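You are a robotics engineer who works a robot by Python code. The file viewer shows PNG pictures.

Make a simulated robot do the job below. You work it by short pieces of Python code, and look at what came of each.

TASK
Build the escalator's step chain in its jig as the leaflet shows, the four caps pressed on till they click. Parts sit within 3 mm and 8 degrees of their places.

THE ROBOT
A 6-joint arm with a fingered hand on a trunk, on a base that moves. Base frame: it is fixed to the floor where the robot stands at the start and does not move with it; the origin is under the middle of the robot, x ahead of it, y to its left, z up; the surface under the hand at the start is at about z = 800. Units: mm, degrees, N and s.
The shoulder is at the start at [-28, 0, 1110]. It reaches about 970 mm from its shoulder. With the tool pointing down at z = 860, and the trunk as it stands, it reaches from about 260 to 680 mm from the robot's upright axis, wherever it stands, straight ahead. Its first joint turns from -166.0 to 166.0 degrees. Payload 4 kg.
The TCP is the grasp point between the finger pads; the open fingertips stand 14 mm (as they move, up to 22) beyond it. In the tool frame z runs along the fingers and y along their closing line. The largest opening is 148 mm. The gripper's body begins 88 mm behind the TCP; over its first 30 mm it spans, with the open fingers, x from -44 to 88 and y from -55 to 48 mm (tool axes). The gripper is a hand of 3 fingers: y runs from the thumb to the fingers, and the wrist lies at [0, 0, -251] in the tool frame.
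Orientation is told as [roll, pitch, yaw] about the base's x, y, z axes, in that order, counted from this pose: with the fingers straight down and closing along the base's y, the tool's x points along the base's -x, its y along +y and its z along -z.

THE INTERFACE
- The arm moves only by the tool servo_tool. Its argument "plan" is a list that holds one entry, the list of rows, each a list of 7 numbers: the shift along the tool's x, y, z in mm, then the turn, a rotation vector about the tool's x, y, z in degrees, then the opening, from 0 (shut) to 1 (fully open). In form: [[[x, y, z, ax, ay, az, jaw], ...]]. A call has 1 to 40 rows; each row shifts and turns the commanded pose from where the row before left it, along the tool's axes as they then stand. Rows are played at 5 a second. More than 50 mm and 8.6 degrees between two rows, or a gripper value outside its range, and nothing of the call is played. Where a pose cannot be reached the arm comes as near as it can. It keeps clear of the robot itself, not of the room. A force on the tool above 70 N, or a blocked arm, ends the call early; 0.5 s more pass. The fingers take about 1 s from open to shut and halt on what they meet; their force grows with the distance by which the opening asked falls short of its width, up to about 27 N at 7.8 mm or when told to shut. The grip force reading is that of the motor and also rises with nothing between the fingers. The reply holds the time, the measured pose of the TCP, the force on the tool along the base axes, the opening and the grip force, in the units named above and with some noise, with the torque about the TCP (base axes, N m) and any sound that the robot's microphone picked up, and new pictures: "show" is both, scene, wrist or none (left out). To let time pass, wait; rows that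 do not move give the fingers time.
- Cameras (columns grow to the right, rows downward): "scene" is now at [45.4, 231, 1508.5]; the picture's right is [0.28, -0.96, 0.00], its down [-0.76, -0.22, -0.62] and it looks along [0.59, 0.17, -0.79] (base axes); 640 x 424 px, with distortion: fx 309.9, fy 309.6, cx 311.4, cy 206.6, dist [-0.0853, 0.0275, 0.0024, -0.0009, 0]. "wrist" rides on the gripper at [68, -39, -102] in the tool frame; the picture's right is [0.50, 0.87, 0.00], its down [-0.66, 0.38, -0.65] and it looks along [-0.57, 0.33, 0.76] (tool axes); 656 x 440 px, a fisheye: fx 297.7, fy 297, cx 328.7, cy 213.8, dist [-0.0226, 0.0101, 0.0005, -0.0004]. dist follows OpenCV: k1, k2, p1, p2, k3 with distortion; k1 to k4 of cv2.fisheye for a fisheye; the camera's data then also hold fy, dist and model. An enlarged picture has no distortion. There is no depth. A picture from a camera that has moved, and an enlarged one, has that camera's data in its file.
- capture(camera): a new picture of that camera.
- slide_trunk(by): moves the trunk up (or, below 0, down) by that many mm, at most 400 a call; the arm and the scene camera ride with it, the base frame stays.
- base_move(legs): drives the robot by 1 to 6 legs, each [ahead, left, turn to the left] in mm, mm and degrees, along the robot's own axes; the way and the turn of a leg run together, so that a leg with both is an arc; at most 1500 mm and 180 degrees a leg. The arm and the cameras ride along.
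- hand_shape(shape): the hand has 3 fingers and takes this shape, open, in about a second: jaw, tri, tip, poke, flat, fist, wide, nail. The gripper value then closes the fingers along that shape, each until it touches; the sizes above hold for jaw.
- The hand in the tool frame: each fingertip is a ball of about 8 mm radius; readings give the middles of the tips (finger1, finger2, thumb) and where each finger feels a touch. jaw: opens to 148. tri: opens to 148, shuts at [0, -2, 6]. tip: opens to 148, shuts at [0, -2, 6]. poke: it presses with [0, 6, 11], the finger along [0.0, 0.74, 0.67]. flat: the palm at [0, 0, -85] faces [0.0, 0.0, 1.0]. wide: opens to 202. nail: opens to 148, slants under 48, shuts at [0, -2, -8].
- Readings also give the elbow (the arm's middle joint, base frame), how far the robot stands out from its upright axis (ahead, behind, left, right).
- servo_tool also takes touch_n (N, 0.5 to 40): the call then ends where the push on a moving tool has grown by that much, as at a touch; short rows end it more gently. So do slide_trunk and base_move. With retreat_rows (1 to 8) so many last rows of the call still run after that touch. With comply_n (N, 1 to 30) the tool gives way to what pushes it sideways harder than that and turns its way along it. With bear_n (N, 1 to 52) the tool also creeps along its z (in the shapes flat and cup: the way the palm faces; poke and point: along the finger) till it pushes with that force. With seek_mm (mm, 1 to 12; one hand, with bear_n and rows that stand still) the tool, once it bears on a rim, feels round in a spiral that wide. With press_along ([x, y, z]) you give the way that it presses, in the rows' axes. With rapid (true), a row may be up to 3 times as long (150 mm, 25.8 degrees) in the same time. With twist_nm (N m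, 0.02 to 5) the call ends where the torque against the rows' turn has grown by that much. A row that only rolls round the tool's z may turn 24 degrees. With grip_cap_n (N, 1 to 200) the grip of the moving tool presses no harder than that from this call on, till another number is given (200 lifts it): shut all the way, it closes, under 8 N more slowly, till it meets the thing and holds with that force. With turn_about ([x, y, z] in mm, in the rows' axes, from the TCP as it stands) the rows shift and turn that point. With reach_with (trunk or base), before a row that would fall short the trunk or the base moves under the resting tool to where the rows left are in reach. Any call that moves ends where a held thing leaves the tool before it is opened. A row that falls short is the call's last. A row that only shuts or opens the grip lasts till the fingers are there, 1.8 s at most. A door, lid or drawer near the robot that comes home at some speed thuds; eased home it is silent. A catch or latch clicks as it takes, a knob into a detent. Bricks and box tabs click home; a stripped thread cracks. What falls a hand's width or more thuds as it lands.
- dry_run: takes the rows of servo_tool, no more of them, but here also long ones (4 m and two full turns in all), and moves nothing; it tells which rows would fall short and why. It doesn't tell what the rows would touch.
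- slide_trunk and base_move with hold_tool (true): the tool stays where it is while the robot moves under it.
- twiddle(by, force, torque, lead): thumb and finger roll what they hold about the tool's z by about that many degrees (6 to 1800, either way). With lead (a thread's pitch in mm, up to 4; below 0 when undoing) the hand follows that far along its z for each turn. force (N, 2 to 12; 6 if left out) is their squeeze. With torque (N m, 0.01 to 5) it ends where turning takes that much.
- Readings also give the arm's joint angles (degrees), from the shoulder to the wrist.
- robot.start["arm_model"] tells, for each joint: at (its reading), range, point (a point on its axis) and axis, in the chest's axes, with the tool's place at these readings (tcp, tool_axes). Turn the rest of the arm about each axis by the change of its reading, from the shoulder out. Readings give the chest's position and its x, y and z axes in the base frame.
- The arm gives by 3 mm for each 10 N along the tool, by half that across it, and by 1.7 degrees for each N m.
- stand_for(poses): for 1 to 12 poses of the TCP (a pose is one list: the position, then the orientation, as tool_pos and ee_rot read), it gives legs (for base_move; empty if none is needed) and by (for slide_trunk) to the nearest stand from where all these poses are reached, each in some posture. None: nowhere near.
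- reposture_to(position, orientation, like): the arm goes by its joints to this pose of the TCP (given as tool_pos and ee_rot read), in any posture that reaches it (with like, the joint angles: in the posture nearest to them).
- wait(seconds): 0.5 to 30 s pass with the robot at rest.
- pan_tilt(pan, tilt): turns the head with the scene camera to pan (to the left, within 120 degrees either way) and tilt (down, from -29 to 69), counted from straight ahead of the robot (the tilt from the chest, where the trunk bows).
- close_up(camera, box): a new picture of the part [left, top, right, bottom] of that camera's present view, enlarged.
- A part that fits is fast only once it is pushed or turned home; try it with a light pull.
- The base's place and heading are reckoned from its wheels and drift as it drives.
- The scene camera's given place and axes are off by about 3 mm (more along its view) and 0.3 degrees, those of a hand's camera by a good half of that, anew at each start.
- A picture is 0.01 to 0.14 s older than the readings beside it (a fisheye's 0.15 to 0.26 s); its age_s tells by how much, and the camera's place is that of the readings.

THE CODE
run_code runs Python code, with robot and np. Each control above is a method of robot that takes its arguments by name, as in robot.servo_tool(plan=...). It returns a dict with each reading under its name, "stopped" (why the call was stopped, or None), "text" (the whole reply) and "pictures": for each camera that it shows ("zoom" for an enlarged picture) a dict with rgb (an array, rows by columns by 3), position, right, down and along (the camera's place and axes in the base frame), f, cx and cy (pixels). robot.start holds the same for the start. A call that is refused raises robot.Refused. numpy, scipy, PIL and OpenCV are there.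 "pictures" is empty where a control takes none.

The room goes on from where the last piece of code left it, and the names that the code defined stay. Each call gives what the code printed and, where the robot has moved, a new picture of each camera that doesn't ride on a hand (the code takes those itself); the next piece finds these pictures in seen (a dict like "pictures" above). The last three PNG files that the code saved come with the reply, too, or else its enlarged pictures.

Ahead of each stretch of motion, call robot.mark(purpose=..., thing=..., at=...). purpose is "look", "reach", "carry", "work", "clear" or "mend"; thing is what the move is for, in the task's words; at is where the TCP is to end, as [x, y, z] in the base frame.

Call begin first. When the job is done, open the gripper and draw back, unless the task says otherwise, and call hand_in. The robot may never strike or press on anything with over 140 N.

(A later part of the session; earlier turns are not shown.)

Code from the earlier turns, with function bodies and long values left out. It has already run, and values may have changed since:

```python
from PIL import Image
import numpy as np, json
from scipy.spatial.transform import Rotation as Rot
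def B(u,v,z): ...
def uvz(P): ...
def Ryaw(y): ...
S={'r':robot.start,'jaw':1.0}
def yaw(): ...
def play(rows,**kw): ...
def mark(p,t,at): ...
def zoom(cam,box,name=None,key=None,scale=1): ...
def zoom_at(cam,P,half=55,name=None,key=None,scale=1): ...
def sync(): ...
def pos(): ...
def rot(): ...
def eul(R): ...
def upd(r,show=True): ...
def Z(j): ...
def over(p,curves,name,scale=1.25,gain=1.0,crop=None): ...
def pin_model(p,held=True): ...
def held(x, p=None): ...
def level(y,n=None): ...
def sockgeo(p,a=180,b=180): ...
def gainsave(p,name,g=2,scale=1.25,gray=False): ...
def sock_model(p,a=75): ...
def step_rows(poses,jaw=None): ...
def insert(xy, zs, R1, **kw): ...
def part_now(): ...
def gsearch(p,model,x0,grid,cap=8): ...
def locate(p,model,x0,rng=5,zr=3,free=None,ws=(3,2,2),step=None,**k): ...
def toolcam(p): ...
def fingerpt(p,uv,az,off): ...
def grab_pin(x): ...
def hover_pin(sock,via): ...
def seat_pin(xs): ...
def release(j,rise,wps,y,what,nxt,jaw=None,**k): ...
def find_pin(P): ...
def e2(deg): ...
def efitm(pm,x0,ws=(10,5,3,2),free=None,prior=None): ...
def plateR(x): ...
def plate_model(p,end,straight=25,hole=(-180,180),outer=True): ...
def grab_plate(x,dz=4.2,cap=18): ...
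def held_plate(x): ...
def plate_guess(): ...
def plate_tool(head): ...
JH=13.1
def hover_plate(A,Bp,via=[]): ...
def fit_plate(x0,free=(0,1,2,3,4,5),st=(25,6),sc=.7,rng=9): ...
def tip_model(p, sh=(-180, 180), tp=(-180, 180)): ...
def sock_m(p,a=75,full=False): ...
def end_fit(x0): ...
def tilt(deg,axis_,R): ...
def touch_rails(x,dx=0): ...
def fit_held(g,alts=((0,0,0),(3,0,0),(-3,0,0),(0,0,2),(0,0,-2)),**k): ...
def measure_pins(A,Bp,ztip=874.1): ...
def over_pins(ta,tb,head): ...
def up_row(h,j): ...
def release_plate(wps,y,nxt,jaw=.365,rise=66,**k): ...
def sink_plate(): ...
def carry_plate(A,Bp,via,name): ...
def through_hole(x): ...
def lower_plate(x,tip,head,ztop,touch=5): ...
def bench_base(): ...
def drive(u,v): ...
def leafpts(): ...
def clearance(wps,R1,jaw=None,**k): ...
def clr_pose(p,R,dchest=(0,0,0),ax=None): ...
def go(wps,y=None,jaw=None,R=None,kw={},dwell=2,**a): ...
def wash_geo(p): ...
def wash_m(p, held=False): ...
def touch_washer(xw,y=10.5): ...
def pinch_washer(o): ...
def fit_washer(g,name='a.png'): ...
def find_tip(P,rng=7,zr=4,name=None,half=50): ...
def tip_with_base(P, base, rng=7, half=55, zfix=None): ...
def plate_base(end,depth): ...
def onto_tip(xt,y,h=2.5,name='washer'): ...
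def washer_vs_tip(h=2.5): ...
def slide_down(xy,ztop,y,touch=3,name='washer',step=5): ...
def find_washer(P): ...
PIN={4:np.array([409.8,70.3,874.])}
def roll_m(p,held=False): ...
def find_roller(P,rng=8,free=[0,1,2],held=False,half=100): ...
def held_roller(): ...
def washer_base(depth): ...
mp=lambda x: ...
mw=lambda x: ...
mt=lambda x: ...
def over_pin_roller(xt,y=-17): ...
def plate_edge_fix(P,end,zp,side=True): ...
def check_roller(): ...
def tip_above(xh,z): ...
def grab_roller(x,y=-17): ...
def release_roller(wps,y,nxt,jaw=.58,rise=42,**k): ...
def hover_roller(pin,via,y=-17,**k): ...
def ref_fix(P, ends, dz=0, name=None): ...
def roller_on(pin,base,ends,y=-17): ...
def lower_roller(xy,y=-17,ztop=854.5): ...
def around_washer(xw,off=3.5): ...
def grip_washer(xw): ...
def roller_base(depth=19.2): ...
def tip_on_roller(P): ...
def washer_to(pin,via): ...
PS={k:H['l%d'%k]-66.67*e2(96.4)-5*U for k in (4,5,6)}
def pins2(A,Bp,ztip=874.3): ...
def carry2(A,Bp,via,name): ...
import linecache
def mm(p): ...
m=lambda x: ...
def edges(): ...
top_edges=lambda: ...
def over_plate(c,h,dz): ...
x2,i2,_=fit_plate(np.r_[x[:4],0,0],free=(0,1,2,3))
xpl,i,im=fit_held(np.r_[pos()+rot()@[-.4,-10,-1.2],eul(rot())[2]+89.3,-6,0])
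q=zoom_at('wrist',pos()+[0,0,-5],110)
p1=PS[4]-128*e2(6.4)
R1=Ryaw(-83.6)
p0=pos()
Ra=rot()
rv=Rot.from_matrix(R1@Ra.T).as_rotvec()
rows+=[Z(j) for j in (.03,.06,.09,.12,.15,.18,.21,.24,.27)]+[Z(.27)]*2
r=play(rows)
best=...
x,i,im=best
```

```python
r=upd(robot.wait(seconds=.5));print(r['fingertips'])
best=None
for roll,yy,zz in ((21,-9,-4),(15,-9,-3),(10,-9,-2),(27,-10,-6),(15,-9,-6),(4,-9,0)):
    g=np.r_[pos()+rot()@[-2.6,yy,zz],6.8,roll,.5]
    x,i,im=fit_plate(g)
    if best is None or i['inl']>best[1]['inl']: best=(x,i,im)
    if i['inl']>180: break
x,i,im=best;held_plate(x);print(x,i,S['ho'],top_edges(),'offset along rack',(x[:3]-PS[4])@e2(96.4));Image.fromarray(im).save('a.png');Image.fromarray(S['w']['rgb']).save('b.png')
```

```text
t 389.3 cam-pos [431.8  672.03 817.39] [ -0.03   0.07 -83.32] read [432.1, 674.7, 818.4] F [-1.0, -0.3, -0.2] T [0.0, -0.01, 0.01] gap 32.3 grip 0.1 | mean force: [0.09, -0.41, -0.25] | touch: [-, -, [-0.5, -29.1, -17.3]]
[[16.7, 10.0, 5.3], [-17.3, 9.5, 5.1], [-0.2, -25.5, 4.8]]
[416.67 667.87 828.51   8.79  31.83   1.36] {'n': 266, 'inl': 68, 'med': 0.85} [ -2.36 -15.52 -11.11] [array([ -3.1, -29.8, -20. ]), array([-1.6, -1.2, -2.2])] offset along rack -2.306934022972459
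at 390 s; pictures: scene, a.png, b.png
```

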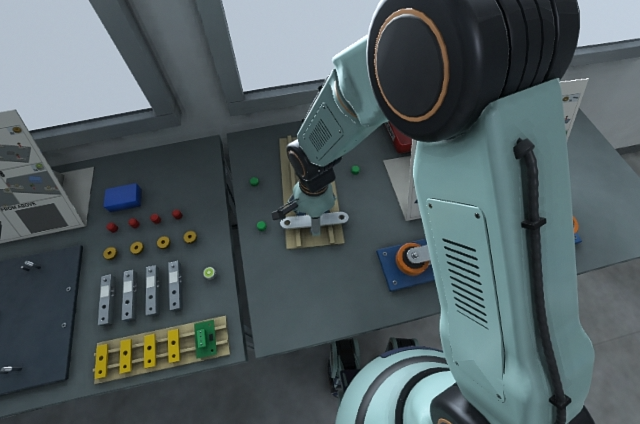

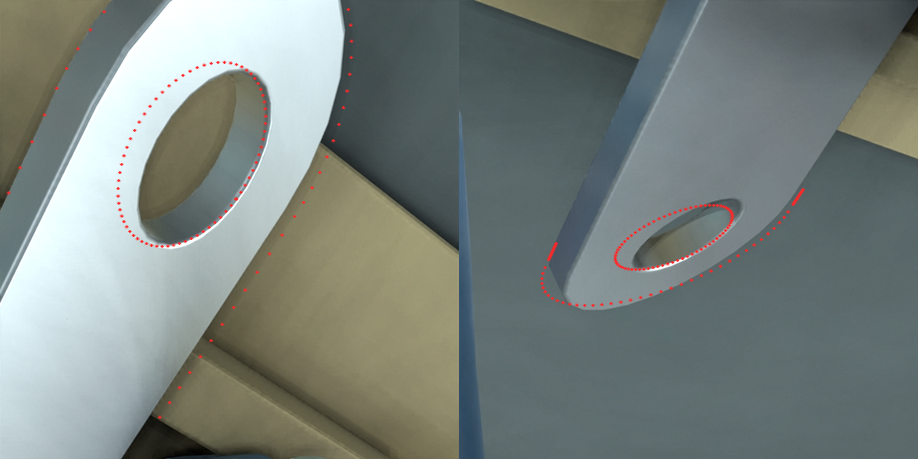

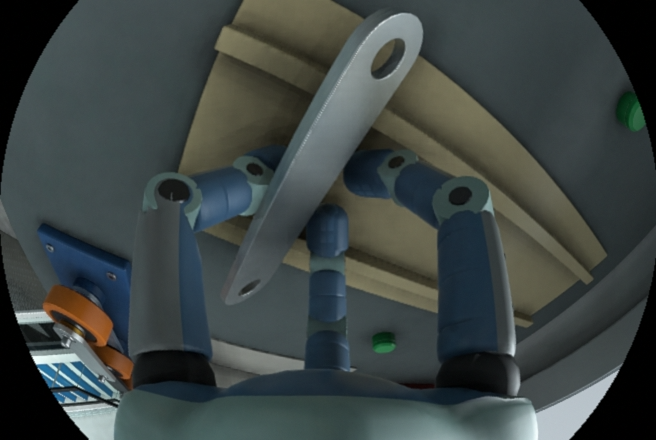

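```python
mark('mend','grey plate',pos()+rot()@[0,-13,-11])
rows=[[0,-1.5,-1,0,0,0,.295],[0,-2.2,-.5,0,0,0,.30],[0,-2.4,-.5,0,0,0,.30],[0,-2.2,-1.2,0,0,0,.305],[0,-1.8,-2.4,0,0,0,.31],[0,-1.4,-2.8,0,0,0,.33],[0,-1.1,-2.2,0,0,0,.35],[0,-.6,-1,0,0,0,.365],Z(.365),Z(.365),Z(.365)]
r=play(rows);print(r['fingertips'])
x,i,im=fit_held(np.r_[(pos()+rot()@[-2,-8,0])[:2],816.5,6.8,0,0],alts=((0,0,0),(8,0,2),(16,0,4)));print(uvz(x[:3]),'offset along rack',(x[:3]-PS[4])@e2(96.4))
Image.fromarray(im).save('a.png');Image.fromarray(S['w']['rgb']).save('b.png')
```

```text
t 392.0 cam-pos [417.67 670.67 829.97] [ -0.07   0.07 -83.38] read [417.7, 674.4, 831.5] F [-0.2, -0.2, -0.4] T [0.0, -0.03, 0.06] gap 54.6 grip 0.1 | mean force: [0.19, 0.06, 0.25]
[[30.3, 16.9, 5.9], [-30.1, 17.4, 4.1], [0.1, -33.6, 6.2]]
plate [411.87 666.41 816.29   6.79   0.6    0.07] {'n': 266, 'inl': 212, 'med': 0.36} in hand [-3.58 -6.24 13.68] tips [[30.3, 16.9, 5.9], [-30.1, 17.4, 4.1], [0.1, -33.6, 6.2]]
[552.19 555.72 816.29] offset along rack -3.224017158316494
at 392 s; pictures: scene, a.png, b.png
```

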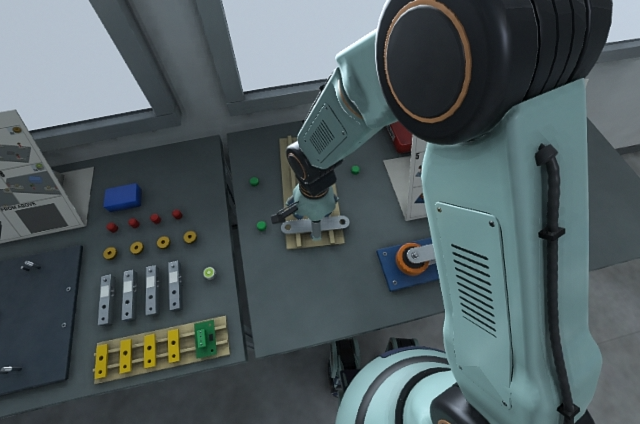

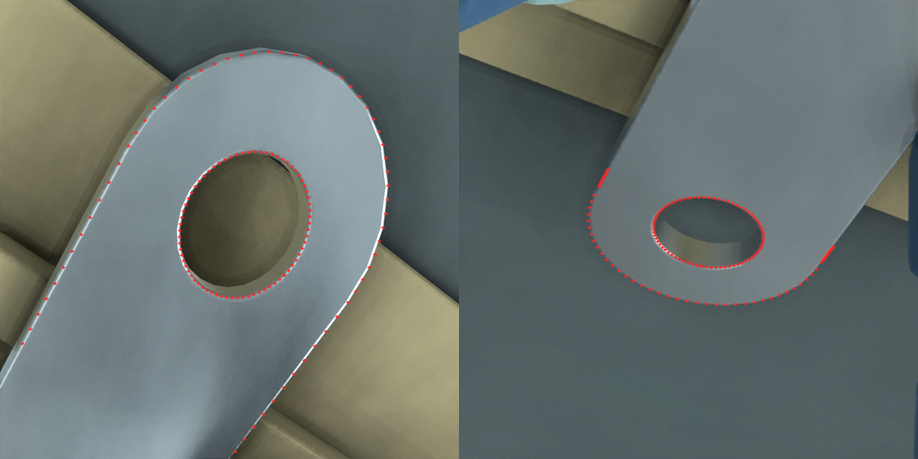

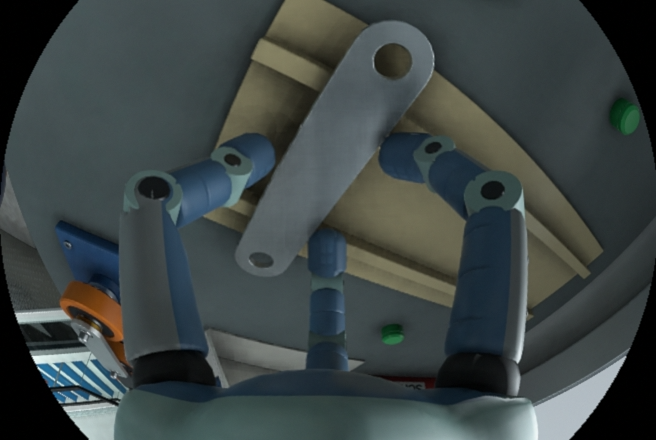

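```python
R1=Ryaw(x[3]-90);c=np.array(x[:3])+8.3*e2(x[3]);lat=e2(x[3]+90);mark('mend','grey plate',c+[0,0,1])
seq=[(2.8,11.5,.365),(2.8,9.6,.365),(2.8,8.2,.355),(2.2,6.8,.335),(1.0,5.3,.31),(.2,3.9,.29),(0,2.5,.26),(0,1.3,.22),(0,.3,.17)]
rows=step_rows([(c+lat*d+[0,0,h],R1) for d,h,j in seq])
for rw,s_ in zip(rows,seq): rw[6]=s_[2]
r=play(rows+[Z(.17)]*2,grip_cap_n=4.5);print(r['fingertips'])
x,i,im=fit_held(np.r_[(pos()+rot()@[0,-8.6,0])[:2],816.5,x[3],0,0],alts=((0,0,0),));held_plate(x);print(top_edges())
q=zoom_at('wrist',pos()+[0,0,-5],110);Image.fromarray(np.hstack([im,over(q,[],None,.7,1.5)])).save('a.png')
```

```text
t 394.3 cam-pos [419.64 668.1  818.85] [ -0.09  -0.01 -83.3 ] read [421.0, 671.3, 819.7] F [1.2, 0.9, 5.9] T [-0.11, 0.0, 0.06] gap 48.8 grip 4.4 | mean force: [-0.05, 0.89, 5.99] | touch: [[23.7, 7.7, 3.8], [-27.9, 12.7, 4.8], [0.1, -26.5, 5.5]]
[[23.7, 14.5, 4.2], [-21.9, 15.3, 3.8], [0.0, -31.7, 4.9]]
plate [411.08 667.01 816.66   6.91   0.52   0.11] {'n': 266, 'inl': 199, 'med': 0.37} in hand [-0.08 -8.63  2.2 ] tips [[23.7, 14.5, 4.2], [-21.9, 15.3, 3.8], [0.0, -31.7, 4.9]]
[array([ -0.1, -25.5,   2.1]), array([-0. ,  8.2,  2.3])]
at 394 s; pictures: scene, a.png
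```

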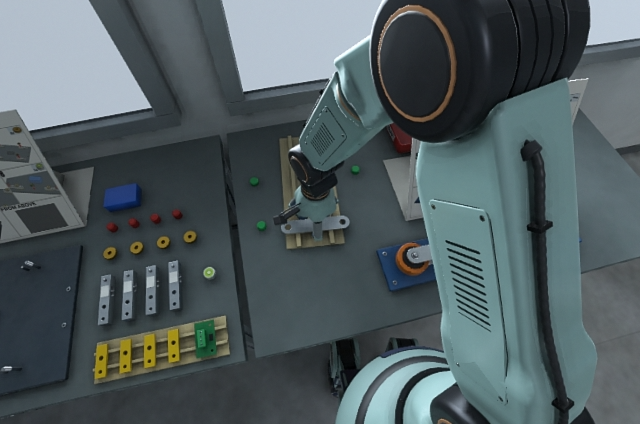

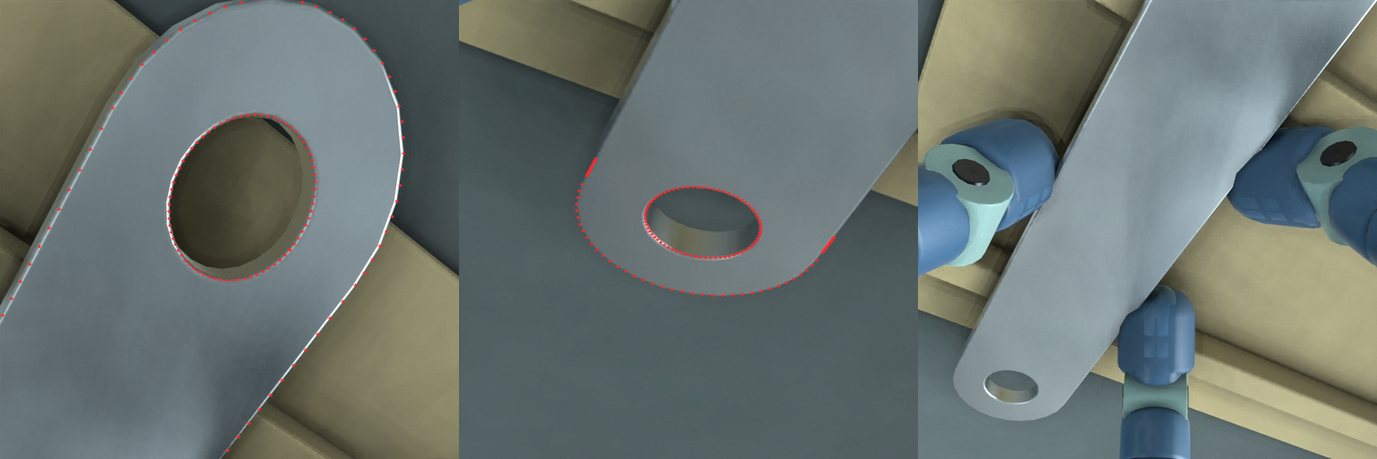

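```python
r=play([[.5,0,.9,0,0,0,.17],Z(.17)]);print(r['fingertips'])
r=play([Z(0),Z(0),Z(0)],grip_cap_n=7.5)
x,i,im=fit_held(plate_guess(),alts=((0,0,0),(0,0,1.5)));held_plate(x);print(top_edges())
q=zoom_at('wrist',pos()+[0,0,-5],110);Image.fromarray(np.hstack([im,over(q,[],None,.7,1.5)])).save('a.png')
```

```text
t 395.2 cam-pos [419.85 668.26 818.61] [ -0.1    0.02 -83.27] read [421.2, 671.5, 819.5] F [0.8, 0.4, 5.4] T [-0.08, 0.01, 0.04] gap 49.1 grip 4.4 | touch: [[24.1, 7.8, 4.4], [-28.6, 13.4, 5.1], [0.2, -25.9, 5.0]]
[[23.7, 14.5, 4.2], [-22.7, 14.1, 4.5], [0.0, -31.7, 4.9]]
t 396.0 cam-pos [419.91 668.34 818.81] [ -0.11   0.02 -83.29] read [421.2, 671.6, 819.6] F [0.3, 1.0, 5.9] T [-0.05, 0.04, 0.04] gap 46.4 grip 7.0 | mean force: [-0.09, 0.61, 6.17] | touch: [[22.6, 8.1, 4.8], [-26.4, 11.0, 5.0], [0.4, -26.9, 6.0]]
plate [411.09 667.   816.78   6.91   0.55   0.14] {'n': 266, 'inl': 207, 'med': 0.4} in hand [-0.3  -8.91  2.04] tips [[22.1, 13.9, 4.9], [-21.9, 13.8, 4.0], [-0.7, -31.5, 6.2]]
[array([ -0.4, -25.8,   1.9]), array([-0.2,  7.9,  2.2])]
at 396 s; pictures: scene, a.png
```

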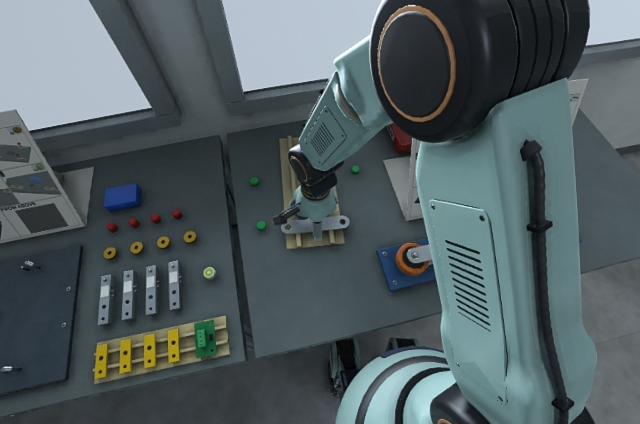

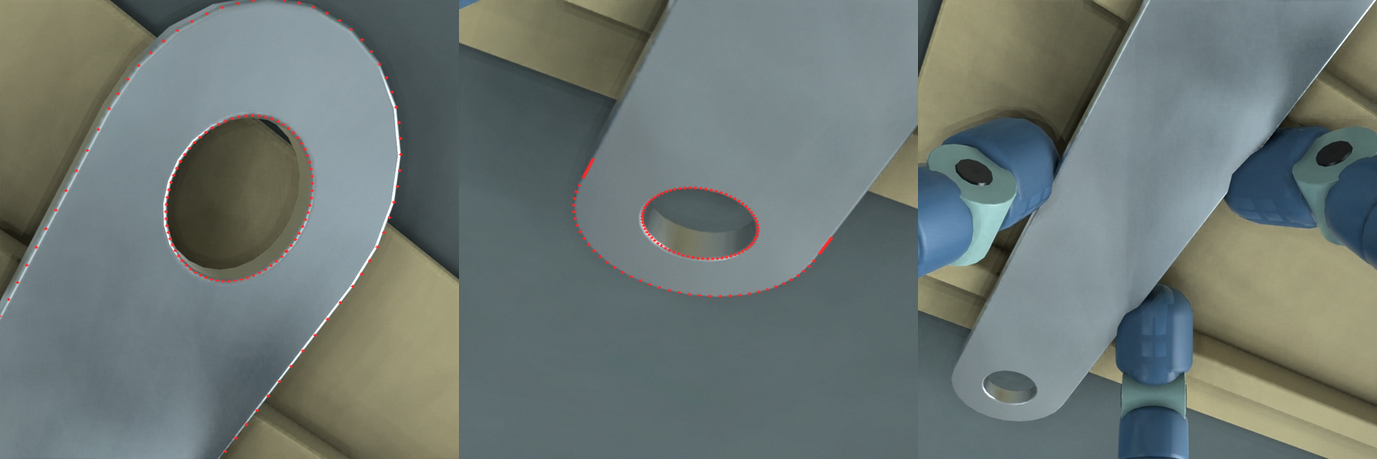

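```python
mark('mend','grey plate',pos()+[0,0,8])
r=play([[0,0,-2,0,0,0,0],[0,0,-3.5,0,0,0,0],[0,0,-3.5,0,0,0,0],[0,0,-1.5,0,0,0,0],Z(0),Z(0)])
x,i,im=fit_held(plate_guess(),alts=((0,0,0),(0,0,-1.5)));held_plate(x);print(top_edges())
r=upd(robot.wait(seconds=2))
x,i,im=fit_held(plate_guess(),alts=((0,0,0),(0,0,-1.5)));held_plate(x);print(top_edges())
q=zoom_at('wrist',pos()+[0,0,-5],110);Image.fromarray(np.hstack([im,over(q,[],None,.7,1.5)])).save('a.png')
```

```text
t 397.3 cam-pos [420.97 667.7  826.71] [ -0.07   0.03 -83.39] read [420.2, 668.9, 827.1] F [0.1, -0.5, -1.0] T [0.0, -0.01, 0.0] gap 46.4 grip 7.3 | mean force: [-0.63, -0.19, -1.25] | touch: [[23.2, 8.2, 4.7], [-24.5, 6.6, 4.3], [0.2, -25.4, 5.0]]
plate [411.87 666.08 823.34   6.21   0.1    0.72] {'n': 266, 'inl': 207, 'med': 0.32} in hand [-0.57 -9.22  3.38] tips [[22.1, 13.9, 4.9], [-24.3, 12.1, 5.1], [-0.7, -31.5, 6.2]]
[array([ -0.5, -26.1,   3.4]), array([-0.7,  7.6,  3.4])]
t 399.3 cam-pos [421.08 667.81 826.71] [ -0.06   0.04 -83.4 ] read [420.3, 668.9, 827.1] F [0.5, 0.3, -0.8] T [-0.01, -0.01, -0.01] gap 46.4 grip 7.2 | mean force: [0.14, -0.16, -1.29] | touch: [[23.4, 9.0, 4.9], [-23.6, 7.1, 5.1], [-0.3, -25.8, 5.1]]
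plate [411.99 666.19 823.35   6.21   0.04   0.74] {'n': 266, 'inl': 209, 'med': 0.31} in hand [-0.57 -9.21  3.36] tips [[22.1, 13.9, 4.9], [-24.3, 12.1, 5.1], [-0.7, -31.5, 6.2]]
[array([ -0.5, -26.1,   3.4]), array([-0.7,  7.6,  3.4])]
at 399 s; pictures: scene, a.png
```

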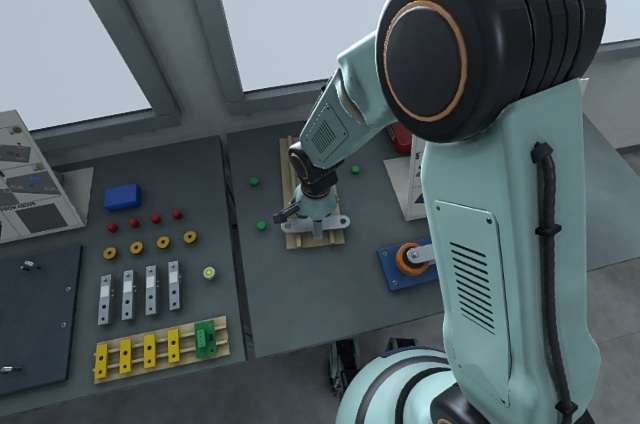

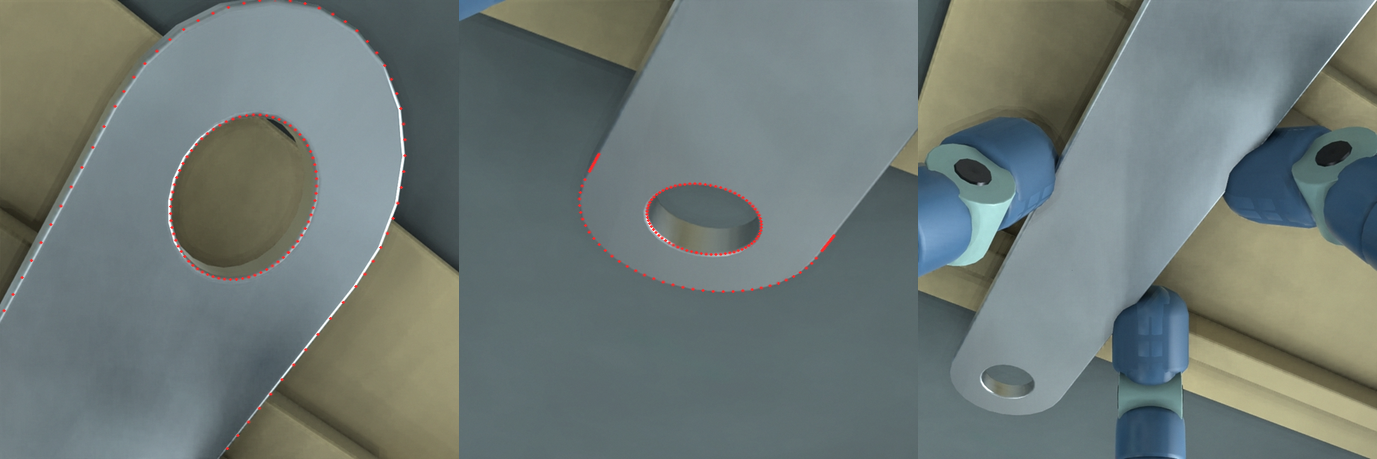

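```python
R1=plate_tool(9);tgt=B(535,535,893)-R1@S['ho'];mark('carry','grey plate',tgt)
r=go([pos()+[0,0,45],tgt],R=R1,vmax=14,acc=5,blend=25,rspan=(.2,1));assert r['stopped'] is None
x,i,im=fit_held(plate_guess(),alts=((0,0,0),(0,0,-1.5)));held_plate(x);print(top_edges());Image.fromarray(im).save('a.png')
```

```text
t 400.7 cam-pos [419.83 666.13 863.77] [  0.23  -0.34 -82.64] read [419.5, 668.3, 865.4] F [-0.5, 0.8, 0.2] T [0.02, -0.01, -0.03] gap 27.9 grip 0.1 | stopped in row 5: the held thing left the tool; the commanded pose is now the measured one
Traceback (most recent call last):
  File "code184", line 2, in <module>
    r=go([pos()+[0,0,45],tgt],R=R1,vmax=14,acc=5,blend=25,rspan=(.2,1));assert r['stopped'] is None
                                                                               ^^^^^^^^^^^^^^^^^^^^
AssertionError
at 401 s; pictures: scene
```

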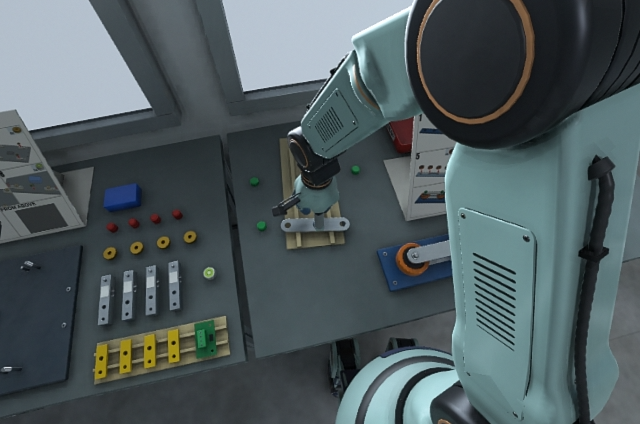

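```python
q=zoom('scene',[270,195,360,255],'b.png');w=robot.capture(camera='wrist')['pictures']['wrist'];Image.fromarray(w['rgb']).save('c.png');sync()
x,i,im=fit_plate(np.r_[411.5,666,816.5,6.4,0,0],free=(0,1,2,3),st=(25,0));print(x,i,uvz(x[:3]),'offset along rack',(x[:3]-PS[4])@e2(96.4));Image.fromarray(im).save('a.png')
```

```text
[412.81 666.69 816.22   2.1    0.     0.  ] {'n': 242, 'inl': 159, 'med': 0.46} [553.18 555.78 816.22] offset along rack -3.0500248958257687
at 402 s; pictures: b.png, c.png, a.png
```

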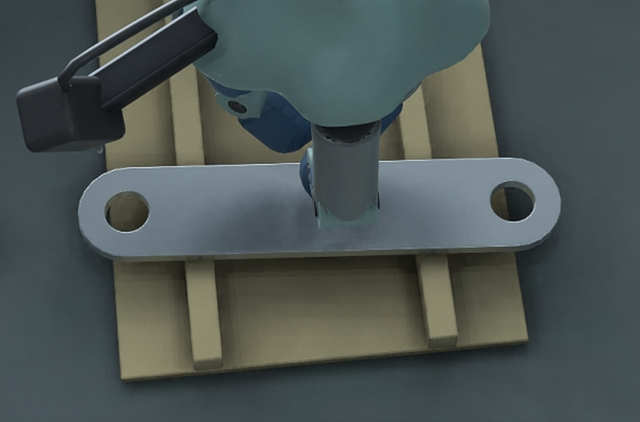

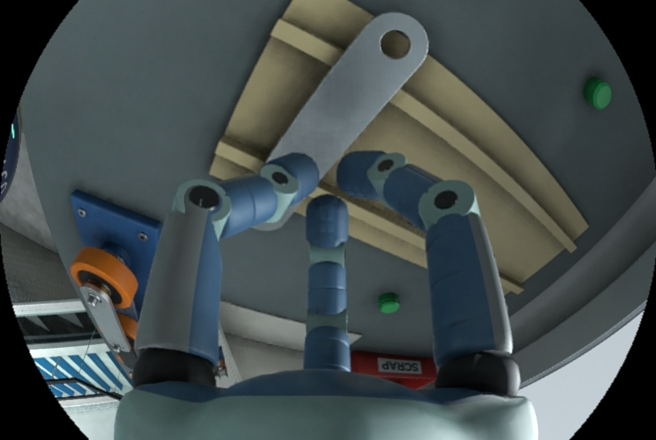

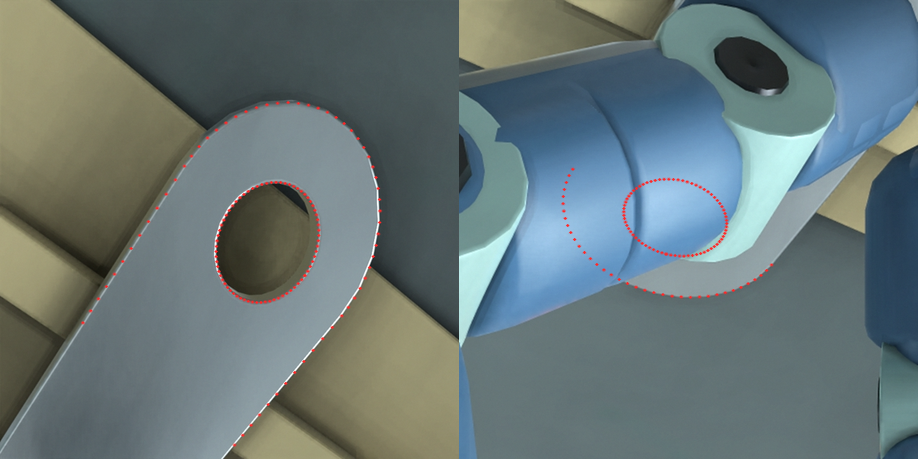

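```python
R1=Ryaw(5.6-90);c=np.array(x[:3])+8.5*e2(5.6)+2.5*e2(96.4);mark('mend','grey plate',c+[0,0,1])
S['jaw']=.19;seq=[(42,.26),(34,.33),(26,.37),(20,.37),(15.5,.37),(12.5,.37),(10.5,.37),(9,.37),(7.5,.37),(6,.37)]
rows=step_rows([(c+[0,0,h],R1) for h,j in seq])
for rw,s_ in zip(rows,seq): rw[6]=s_[1]
r=play(rows,touch_n=3.5);print(r['fingertips'])
xpl,i,im=fit_plate(x,free=(0,1,2,3));o=rot().T@(xpl[:3]-pos());print(xpl,i,o);q=zoom_at('wrist',pos()+[0,0,-5],130,'a.png')
```

```text
t 404.5 cam-pos [421.44 670.23 825.71] [  0.24  -0.28 -84.47] read [420.2, 673.8, 826.1] F [-0.1, -0.5, 0.9] T [-0.01, 0.03, 0.01] gap 53.6 grip 0.1 | touch: [[35.1, 15.0, 12.8], [-35.2, 14.9, 13.2], -] | stopped in row 10: the force on the tool changed by as much as was asked; the commanded pose now lies on the row's line, as far along as the tool got
[[30.4, 18.2, 6.1], [-30.3, 18.6, 5.6], [-0.3, -35.3, 5.6]]
[412.88 666.41 816.56   2.22   0.     0.  ] {'n': 266, 'inl': 212, 'med': 0.47} [-2.94 -8.93  9.12]
at 404 s; pictures: scene, a.png
```

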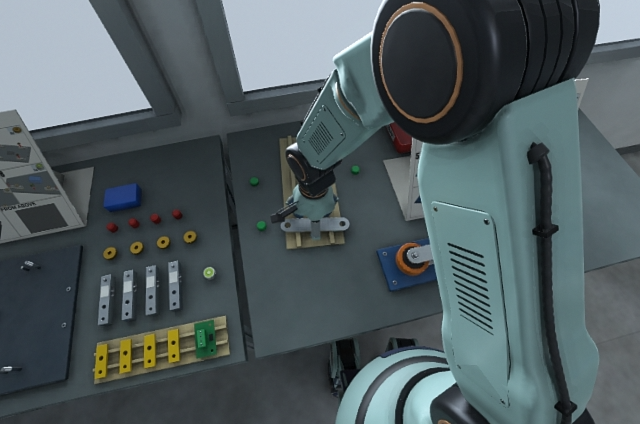

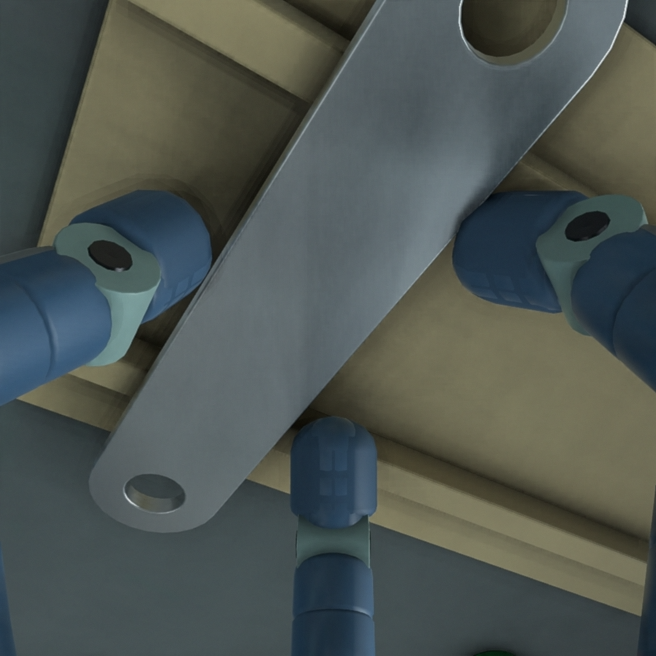

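```python
r=play([[0,0,.7,0,0,0,.355],[-.2,0,1.4,0,0,.5,.335],[-.5,0,1.5,0,0,.6,.305],[-.5,0,1.4,0,0,.4,.275],[-.2,0,1.4,0,0,0,.24],[0,0,1.3,0,0,0,.205],[0,0,1.2,0,0,0,.17],Z(.17)],grip_cap_n=4.5);print(r['fingertips'])
x,i,im=fit_held(np.r_[(pos()+rot()@[-1.6,-8.6,0])[:2],816.5,3.5,0,0],alts=((0,0,0),));held_plate(x);print(top_edges())
x2,i2,_=fit_plate(np.r_[x[:4],0,0],free=(0,1,2,3));print(rot().T@(x2[:3]-pos()),i2)
q=zoom_at('wrist',pos()+[0,0,-5],110);Image.fromarray(np.hstack([im,over(q,[],None,.7,1.5)])).save('a.png')
```

```text
t 406.3 cam-pos [420.37 669.04 819.03] [ -0.24  -0.16 -85.92] read [420.1, 671.7, 820.6] F [0.3, 0.3, 6.2] T [-0.01, 0.03, -0.02] gap 45.1 grip 4.2 | touch: [[23.6, 8.9, 5.1], [-26.3, 11.3, 4.5], [0.1, -25.6, 6.2]]
[[23.4, 15.3, 5.2], [-23.8, 14.6, 5.5], [-0.2, -31.5, 6.8]]
plate [412.52 667.06 816.82   2.56   0.44   0.05] {'n': 266, 'inl': 213, 'med': 0.34} in hand [-1.41 -7.97  2.25] tips [[23.4, 15.3, 5.2], [-23.8, 14.6, 5.5], [-0.2, -31.5, 6.8]]
[array([ -1. , -24.8,   2.2]), array([-1.9,  8.9,  2.3])]
[-1.43 -7.95  2.45] {'n': 266, 'inl': 202, 'med': 0.47}
at 406 s; pictures: scene, a.png
```

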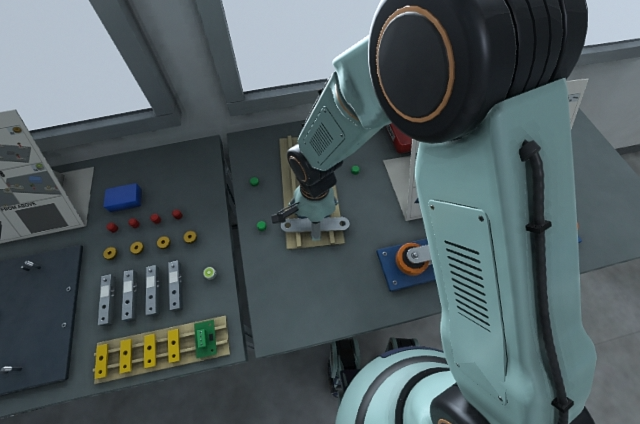

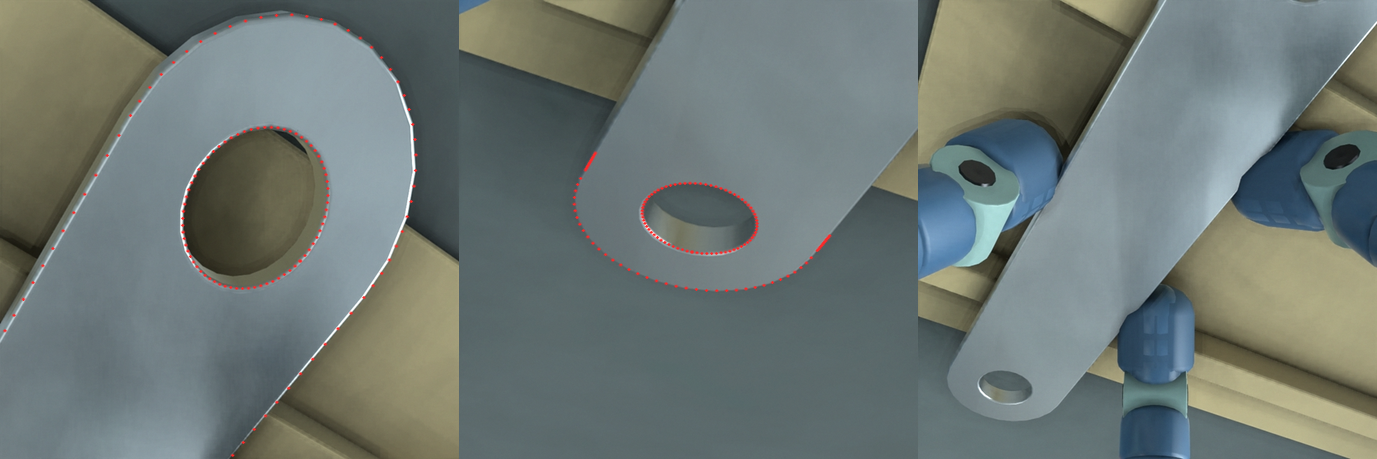

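```python
r=play([Z(0),Z(0),Z(0)],grip_cap_n=200)
xpl,i,im=fit_held(np.r_[pos()+rot()@[-1.4,-10.2,-.6],eul(rot())[2]+89,-7,0]);held_plate(xpl)
q=zoom_at('wrist',pos()+[0,0,-5],110);Image.fromarray(np.hstack([im,over(q,[],None,.7,1.5)])).save('a.png')
print('top edges in tool',top_edges())
```

```text
t 407.6 cam-pos [420.   668.47 819.06] [ -0.29  -0.13 -85.82] read [419.5, 672.2, 817.5] F [1.2, 0.5, 1.7] T [0.01, 0.08, 0.0] gap 38.5 grip 27.3 | mean force: [0.81, 0.12, 3.43] | touch: [[6.8, 7.7, -0.6], [-8.5, 7.0, 1.2], [0.2, -27.0, 4.7]]
plate [410.12 666.37 819.62   3.21  -4.24   0.07] {'n': 266, 'inl': 201, 'med': 0.31} in hand [ -1.37 -10.01  -0.51] tips [[7.4, 11.7, -0.2], [-8.1, 11.0, -0.1], [-0.2, -31.5, 6.8]]
top edges in tool [array([ -1.1, -26.8,   0.8]), array([-1.7,  6.8, -1.8])]
at 408 s; pictures: scene, a.png
```

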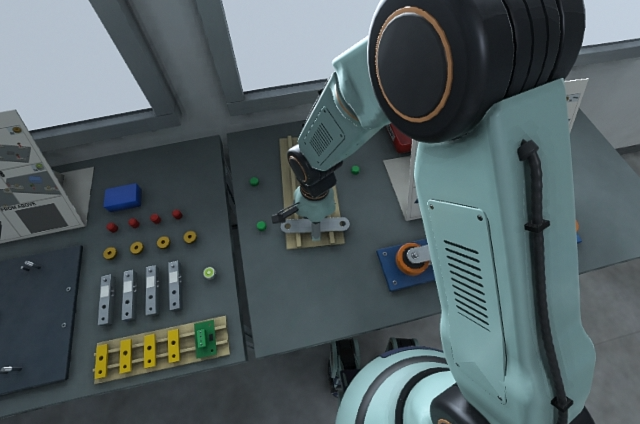

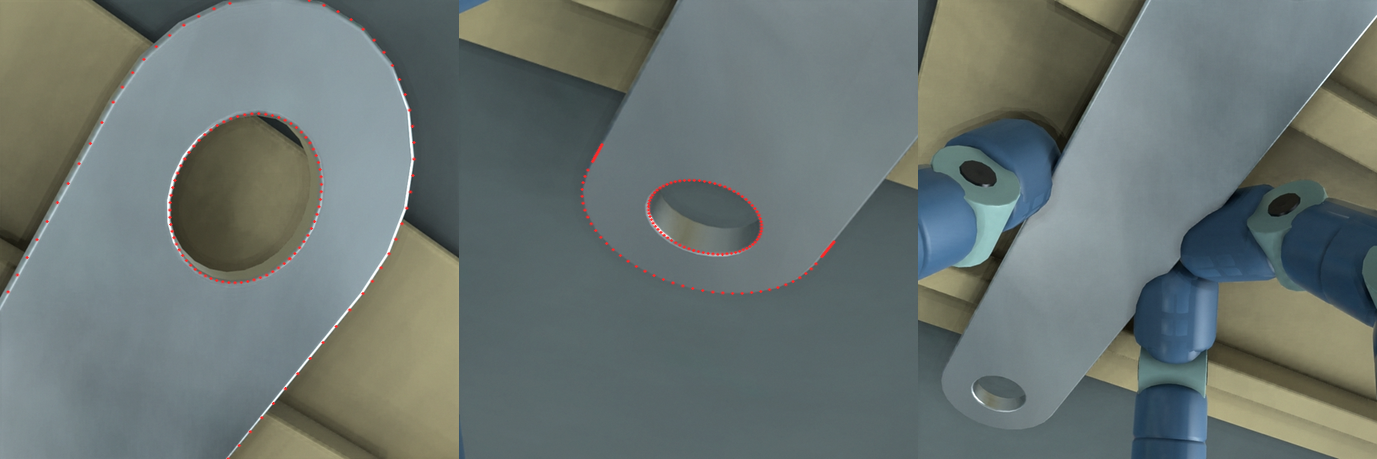

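```python
R1=plate_tool(8);tgt=B(535,535,893)-R1@S['ho'];mark('carry','grey plate',tgt)
r=go([pos()+[0,0,45],tgt],R=R1,vmax=18,acc=6,blend=25,rspan=(.15,1));assert r['stopped'] is None
x,i,im=fit_held(plate_guess());held_plate(x);print(top_edges());Image.fromarray(im).save('a.png')
```

```text
t 409.8 cam-pos [409.49 647.64 891.28] [ -4.29  -0.01 -81.13] read [408.7, 650.2, 890.9] F [-0.7, -0.2, -1.6] T [-0.01, -0.04, 0.0] gap 37.6 grip 27.4 | mean force: [0.18, -0.51, -1.9] | touch: [[3.2, 9.1, -0.5], [-4.5, 8.5, 0.3], [0.0, -25.7, 4.8]]
plate [399.85 644.84 891.97   8.73  -3.25   0.82] {'n': 266, 'inl': 206, 'med': 0.3} in hand [-1.29 -9.98  0.06] tips [[6.6, 12.5, -0.7], [-6.3, 12.4, -1.1], [-0.2, -31.5, 6.8]]
[array([ -1.2, -26.7,   2.3]), array([-1.3,  6.7, -2.1])]
at 410 s; pictures: scene, a.png
```

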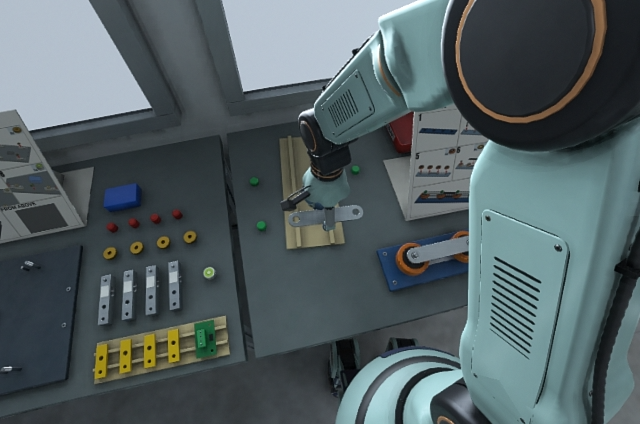

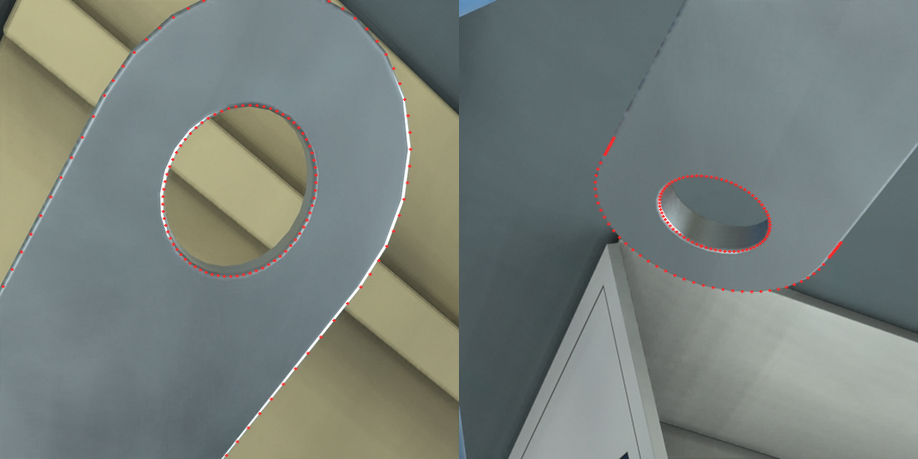

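```python
R1=plate_tool(JH);tgt=B(452,345,899)-R1@S['ho'];mark('carry','grey plate',tgt);kw=dict(vmax=20,acc=6,blend=45,rspan=(0,.8));wps=[B(478,440,898),tgt]
o=clearance(wps,R1,**kw);assert o[:,:4].min()>10
r=go(wps,R=R1,**kw);assert r['stopped'] is None
x,i,im=fit_held(plate_guess());held_plate(x);print(top_edges());Image.fromarray(im).save('a.png')
```

```text
rows 14 min forearm, wrist, fingers, camera [150.12  85.62  67.81 178.2 ] elbow 120.0 132.0
t 413.1 cam-pos [370.92 439.96 896.44] [ -7.31  -0.87 -76.94] read [371.6, 444.0, 897.2] F [-0.4, -0.6, -1.6] T [0.04, -0.01, -0.03] gap 37.2 grip 27.3 | mean force: [0.05, -0.02, -1.87] | touch: [[4.4, 9.2, 0.4], [-3.7, 8.8, -0.3], [0.2, -25.9, 4.4]]
plate [361.87 436.58 897.61  12.87  -0.16  -0.  ] {'n': 266, 'inl': 207, 'med': 0.4} in hand [-1.27 -9.65  0.08] tips [[6.6, 12.5, -0.7], [-4.8, 11.8, -1.3], [-0.2, -31.5, 6.8]]
[array([ -1.2, -26.4,   2.3]), array([-1.3,  7.1, -2.1])]
at 413 s; pictures: scene, a.png
```

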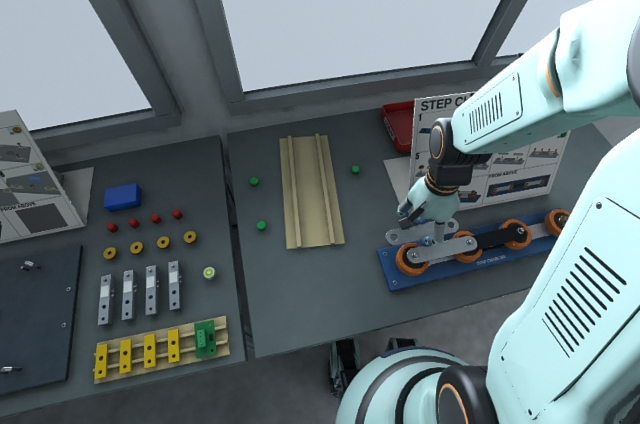

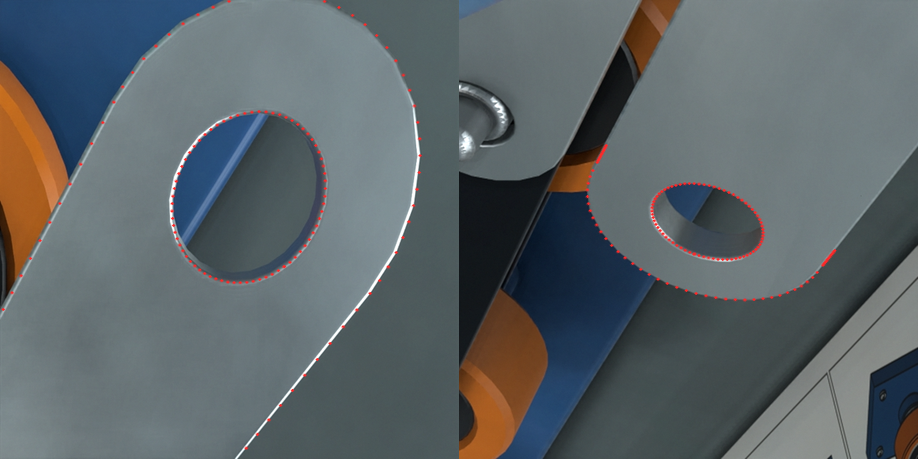

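```python
R1=plate_tool(JH);c=(PIN[3]+PIN[4])/2+24*e2(JH);c[2]=894;tgt=c-R1@S['ho'];mark('carry','grey plate',tgt);kw=dict(vmax=21,acc=6,blend=45)
wps=[B(458,110,900),tgt];o=clearance(wps,R1,**kw);assert o[:,:4].min()>10
r=go(wps,R=R1,**kw);assert r['stopped'] is None
xpl,i,im=fit_held(plate_guess());held_plate(xpl);print(top_edges());Image.fromarray(im).save('b.png')
ta,tb,head=pins2(PIN[3],PIN[4]);print(PIN[3],PIN[4])
```

```text
rows 18 min forearm, wrist, fingers, camera [149.6   84.53  72.9  158.02] elbow 99.0 132.0
t 417.2 cam-pos [427.93 137.56 892.59] [ -7.47  -1.12 -76.5 ] read [426.8, 139.9, 894.5] F [-0.9, -0.2, -2.2] T [0.02, -0.02, 0.01] gap 37.7 grip 27.3 | mean force: [0.22, -0.29, -1.57] | touch: [[4.4, 9.1, 0.1], [-3.7, 9.3, -0.2], [-0.7, -25.9, 4.8]]
plate [418.99 134.14 893.63  13.32  -0.4   -0.17] {'n': 266, 'inl': 204, 'med': 0.42} in hand [-1.26 -9.54  0.22] tips [[6.6, 12.5, -0.7], [-4.8, 11.8, -1.3], [-0.2, -31.5, 6.8]]
[array([ -1.2, -26.2,   2.5]), array([-1.3,  7.1, -2.1])]
far [408.81  63.66 874.3 ] {'n': 144, 'inl': 107, 'med': 0.56}
near [378.46 193.07 874.3 ] {'n': 144, 'inl': 72, 'med': 0.5}
tips [378.44 193.05 873.93] [408.88  63.24 873.93] heading 13.198735853235036
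[379.7 192.5 873.5] [410.14  62.7  873.5 ]
at 417 s; pictures: scene, b.png, a.png
```

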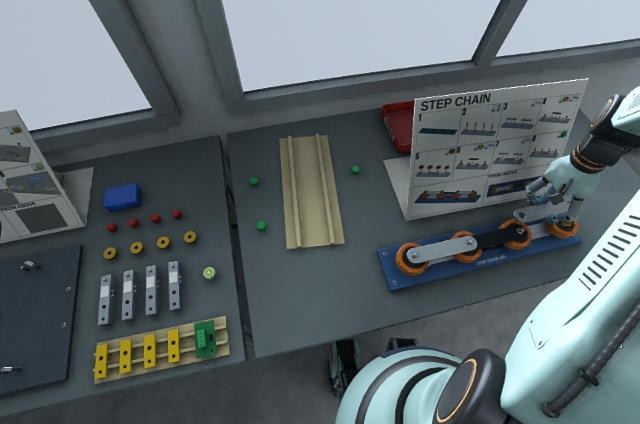

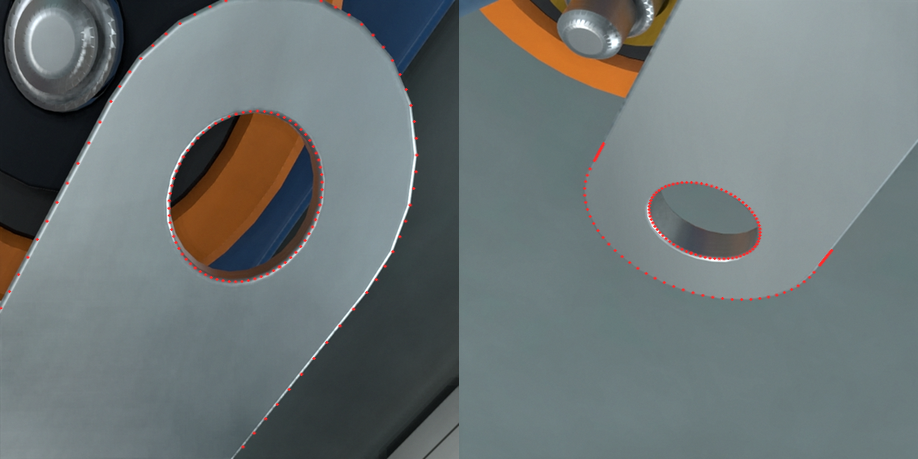

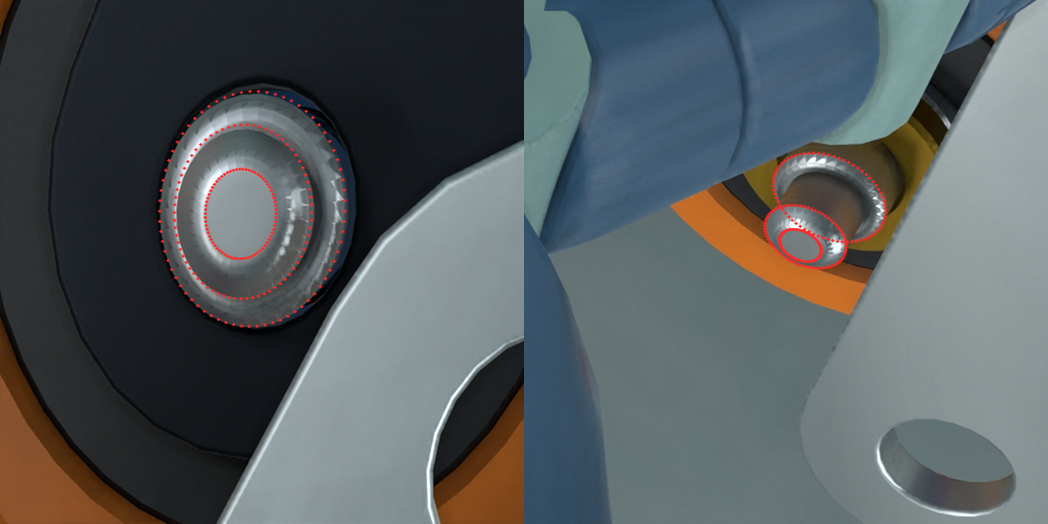

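```python
xpl,xt,i=over_pins(ta,tb,head)
```

```text
t 418.5 cam-pos [402.02 130.87 882.66] [ -7.92  -0.94 -76.52] read [400.9, 133.4, 882.4] F [0.0, 0.3, -1.2] T [0.01, -0.02, -0.01] gap 37.7 grip 26.9 | mean force: [-0.38, -0.28, -1.91] | touch: [[3.6, 9.3, 0.1], [-3.9, 9.6, -0.2], [0.4, -25.7, 4.9]]
plate [393.08 127.45 883.81  13.31   0.04   0.07] {'n': 266, 'inl': 201, 'med': 0.41} in hand [-1.26 -9.55  0.19] tips [[6.6, 12.5, -0.7], [-4.8, 11.8, -1.3], [-0.2, -31.5, 6.8]]
tip [378.25 192.47 875.31] {'n': 144, 'inl': 62, 'med': 0.72} hole [377.73 192.33 883.89] off [0.52 0.14]
at 419 s; pictures: scene, b.png
```

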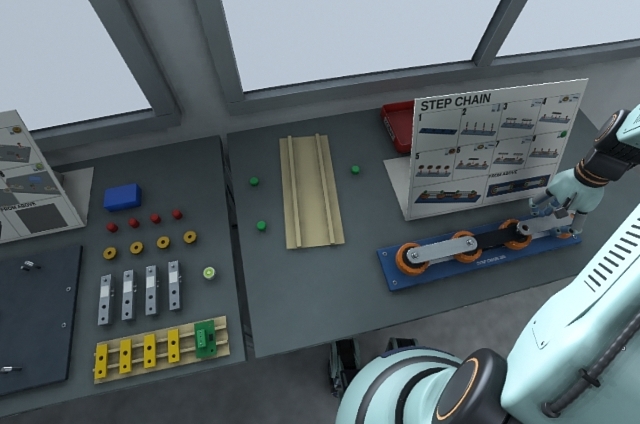

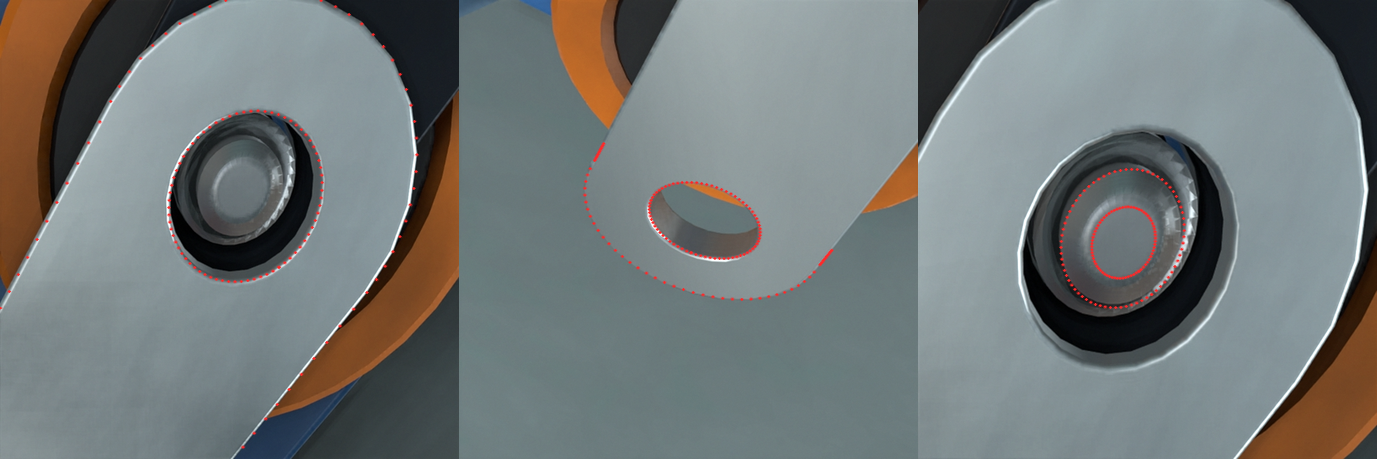

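```python
xpl=lower_plate(xpl,xt,13.2,864.3)
```

```text
t 420.7 cam-pos [403.5  131.33 864.32] [ -7.92  -0.98 -76.46] read [402.6, 134.7, 863.9] F [0.1, -0.8, -1.3] T [-0.02, 0.02, -0.01] gap 37.5 grip 26.7 | touch: [[3.5, 9.7, 0.2], [-3.3, 9.3, 0.3], [0.4, -25.9, 4.7]] | stopped in row 8: the force on the tool changed by as much as was asked; the commanded pose now lies on the row's line, as far along as the tool got
rows 8
[394.46 127.85 866.06  13.3    0.13   0.31] {'n': 266, 'inl': 190, 'med': 0.45} [-1.29 -9.75 -0.38]
at 421 s; pictures: scene, a.png
```

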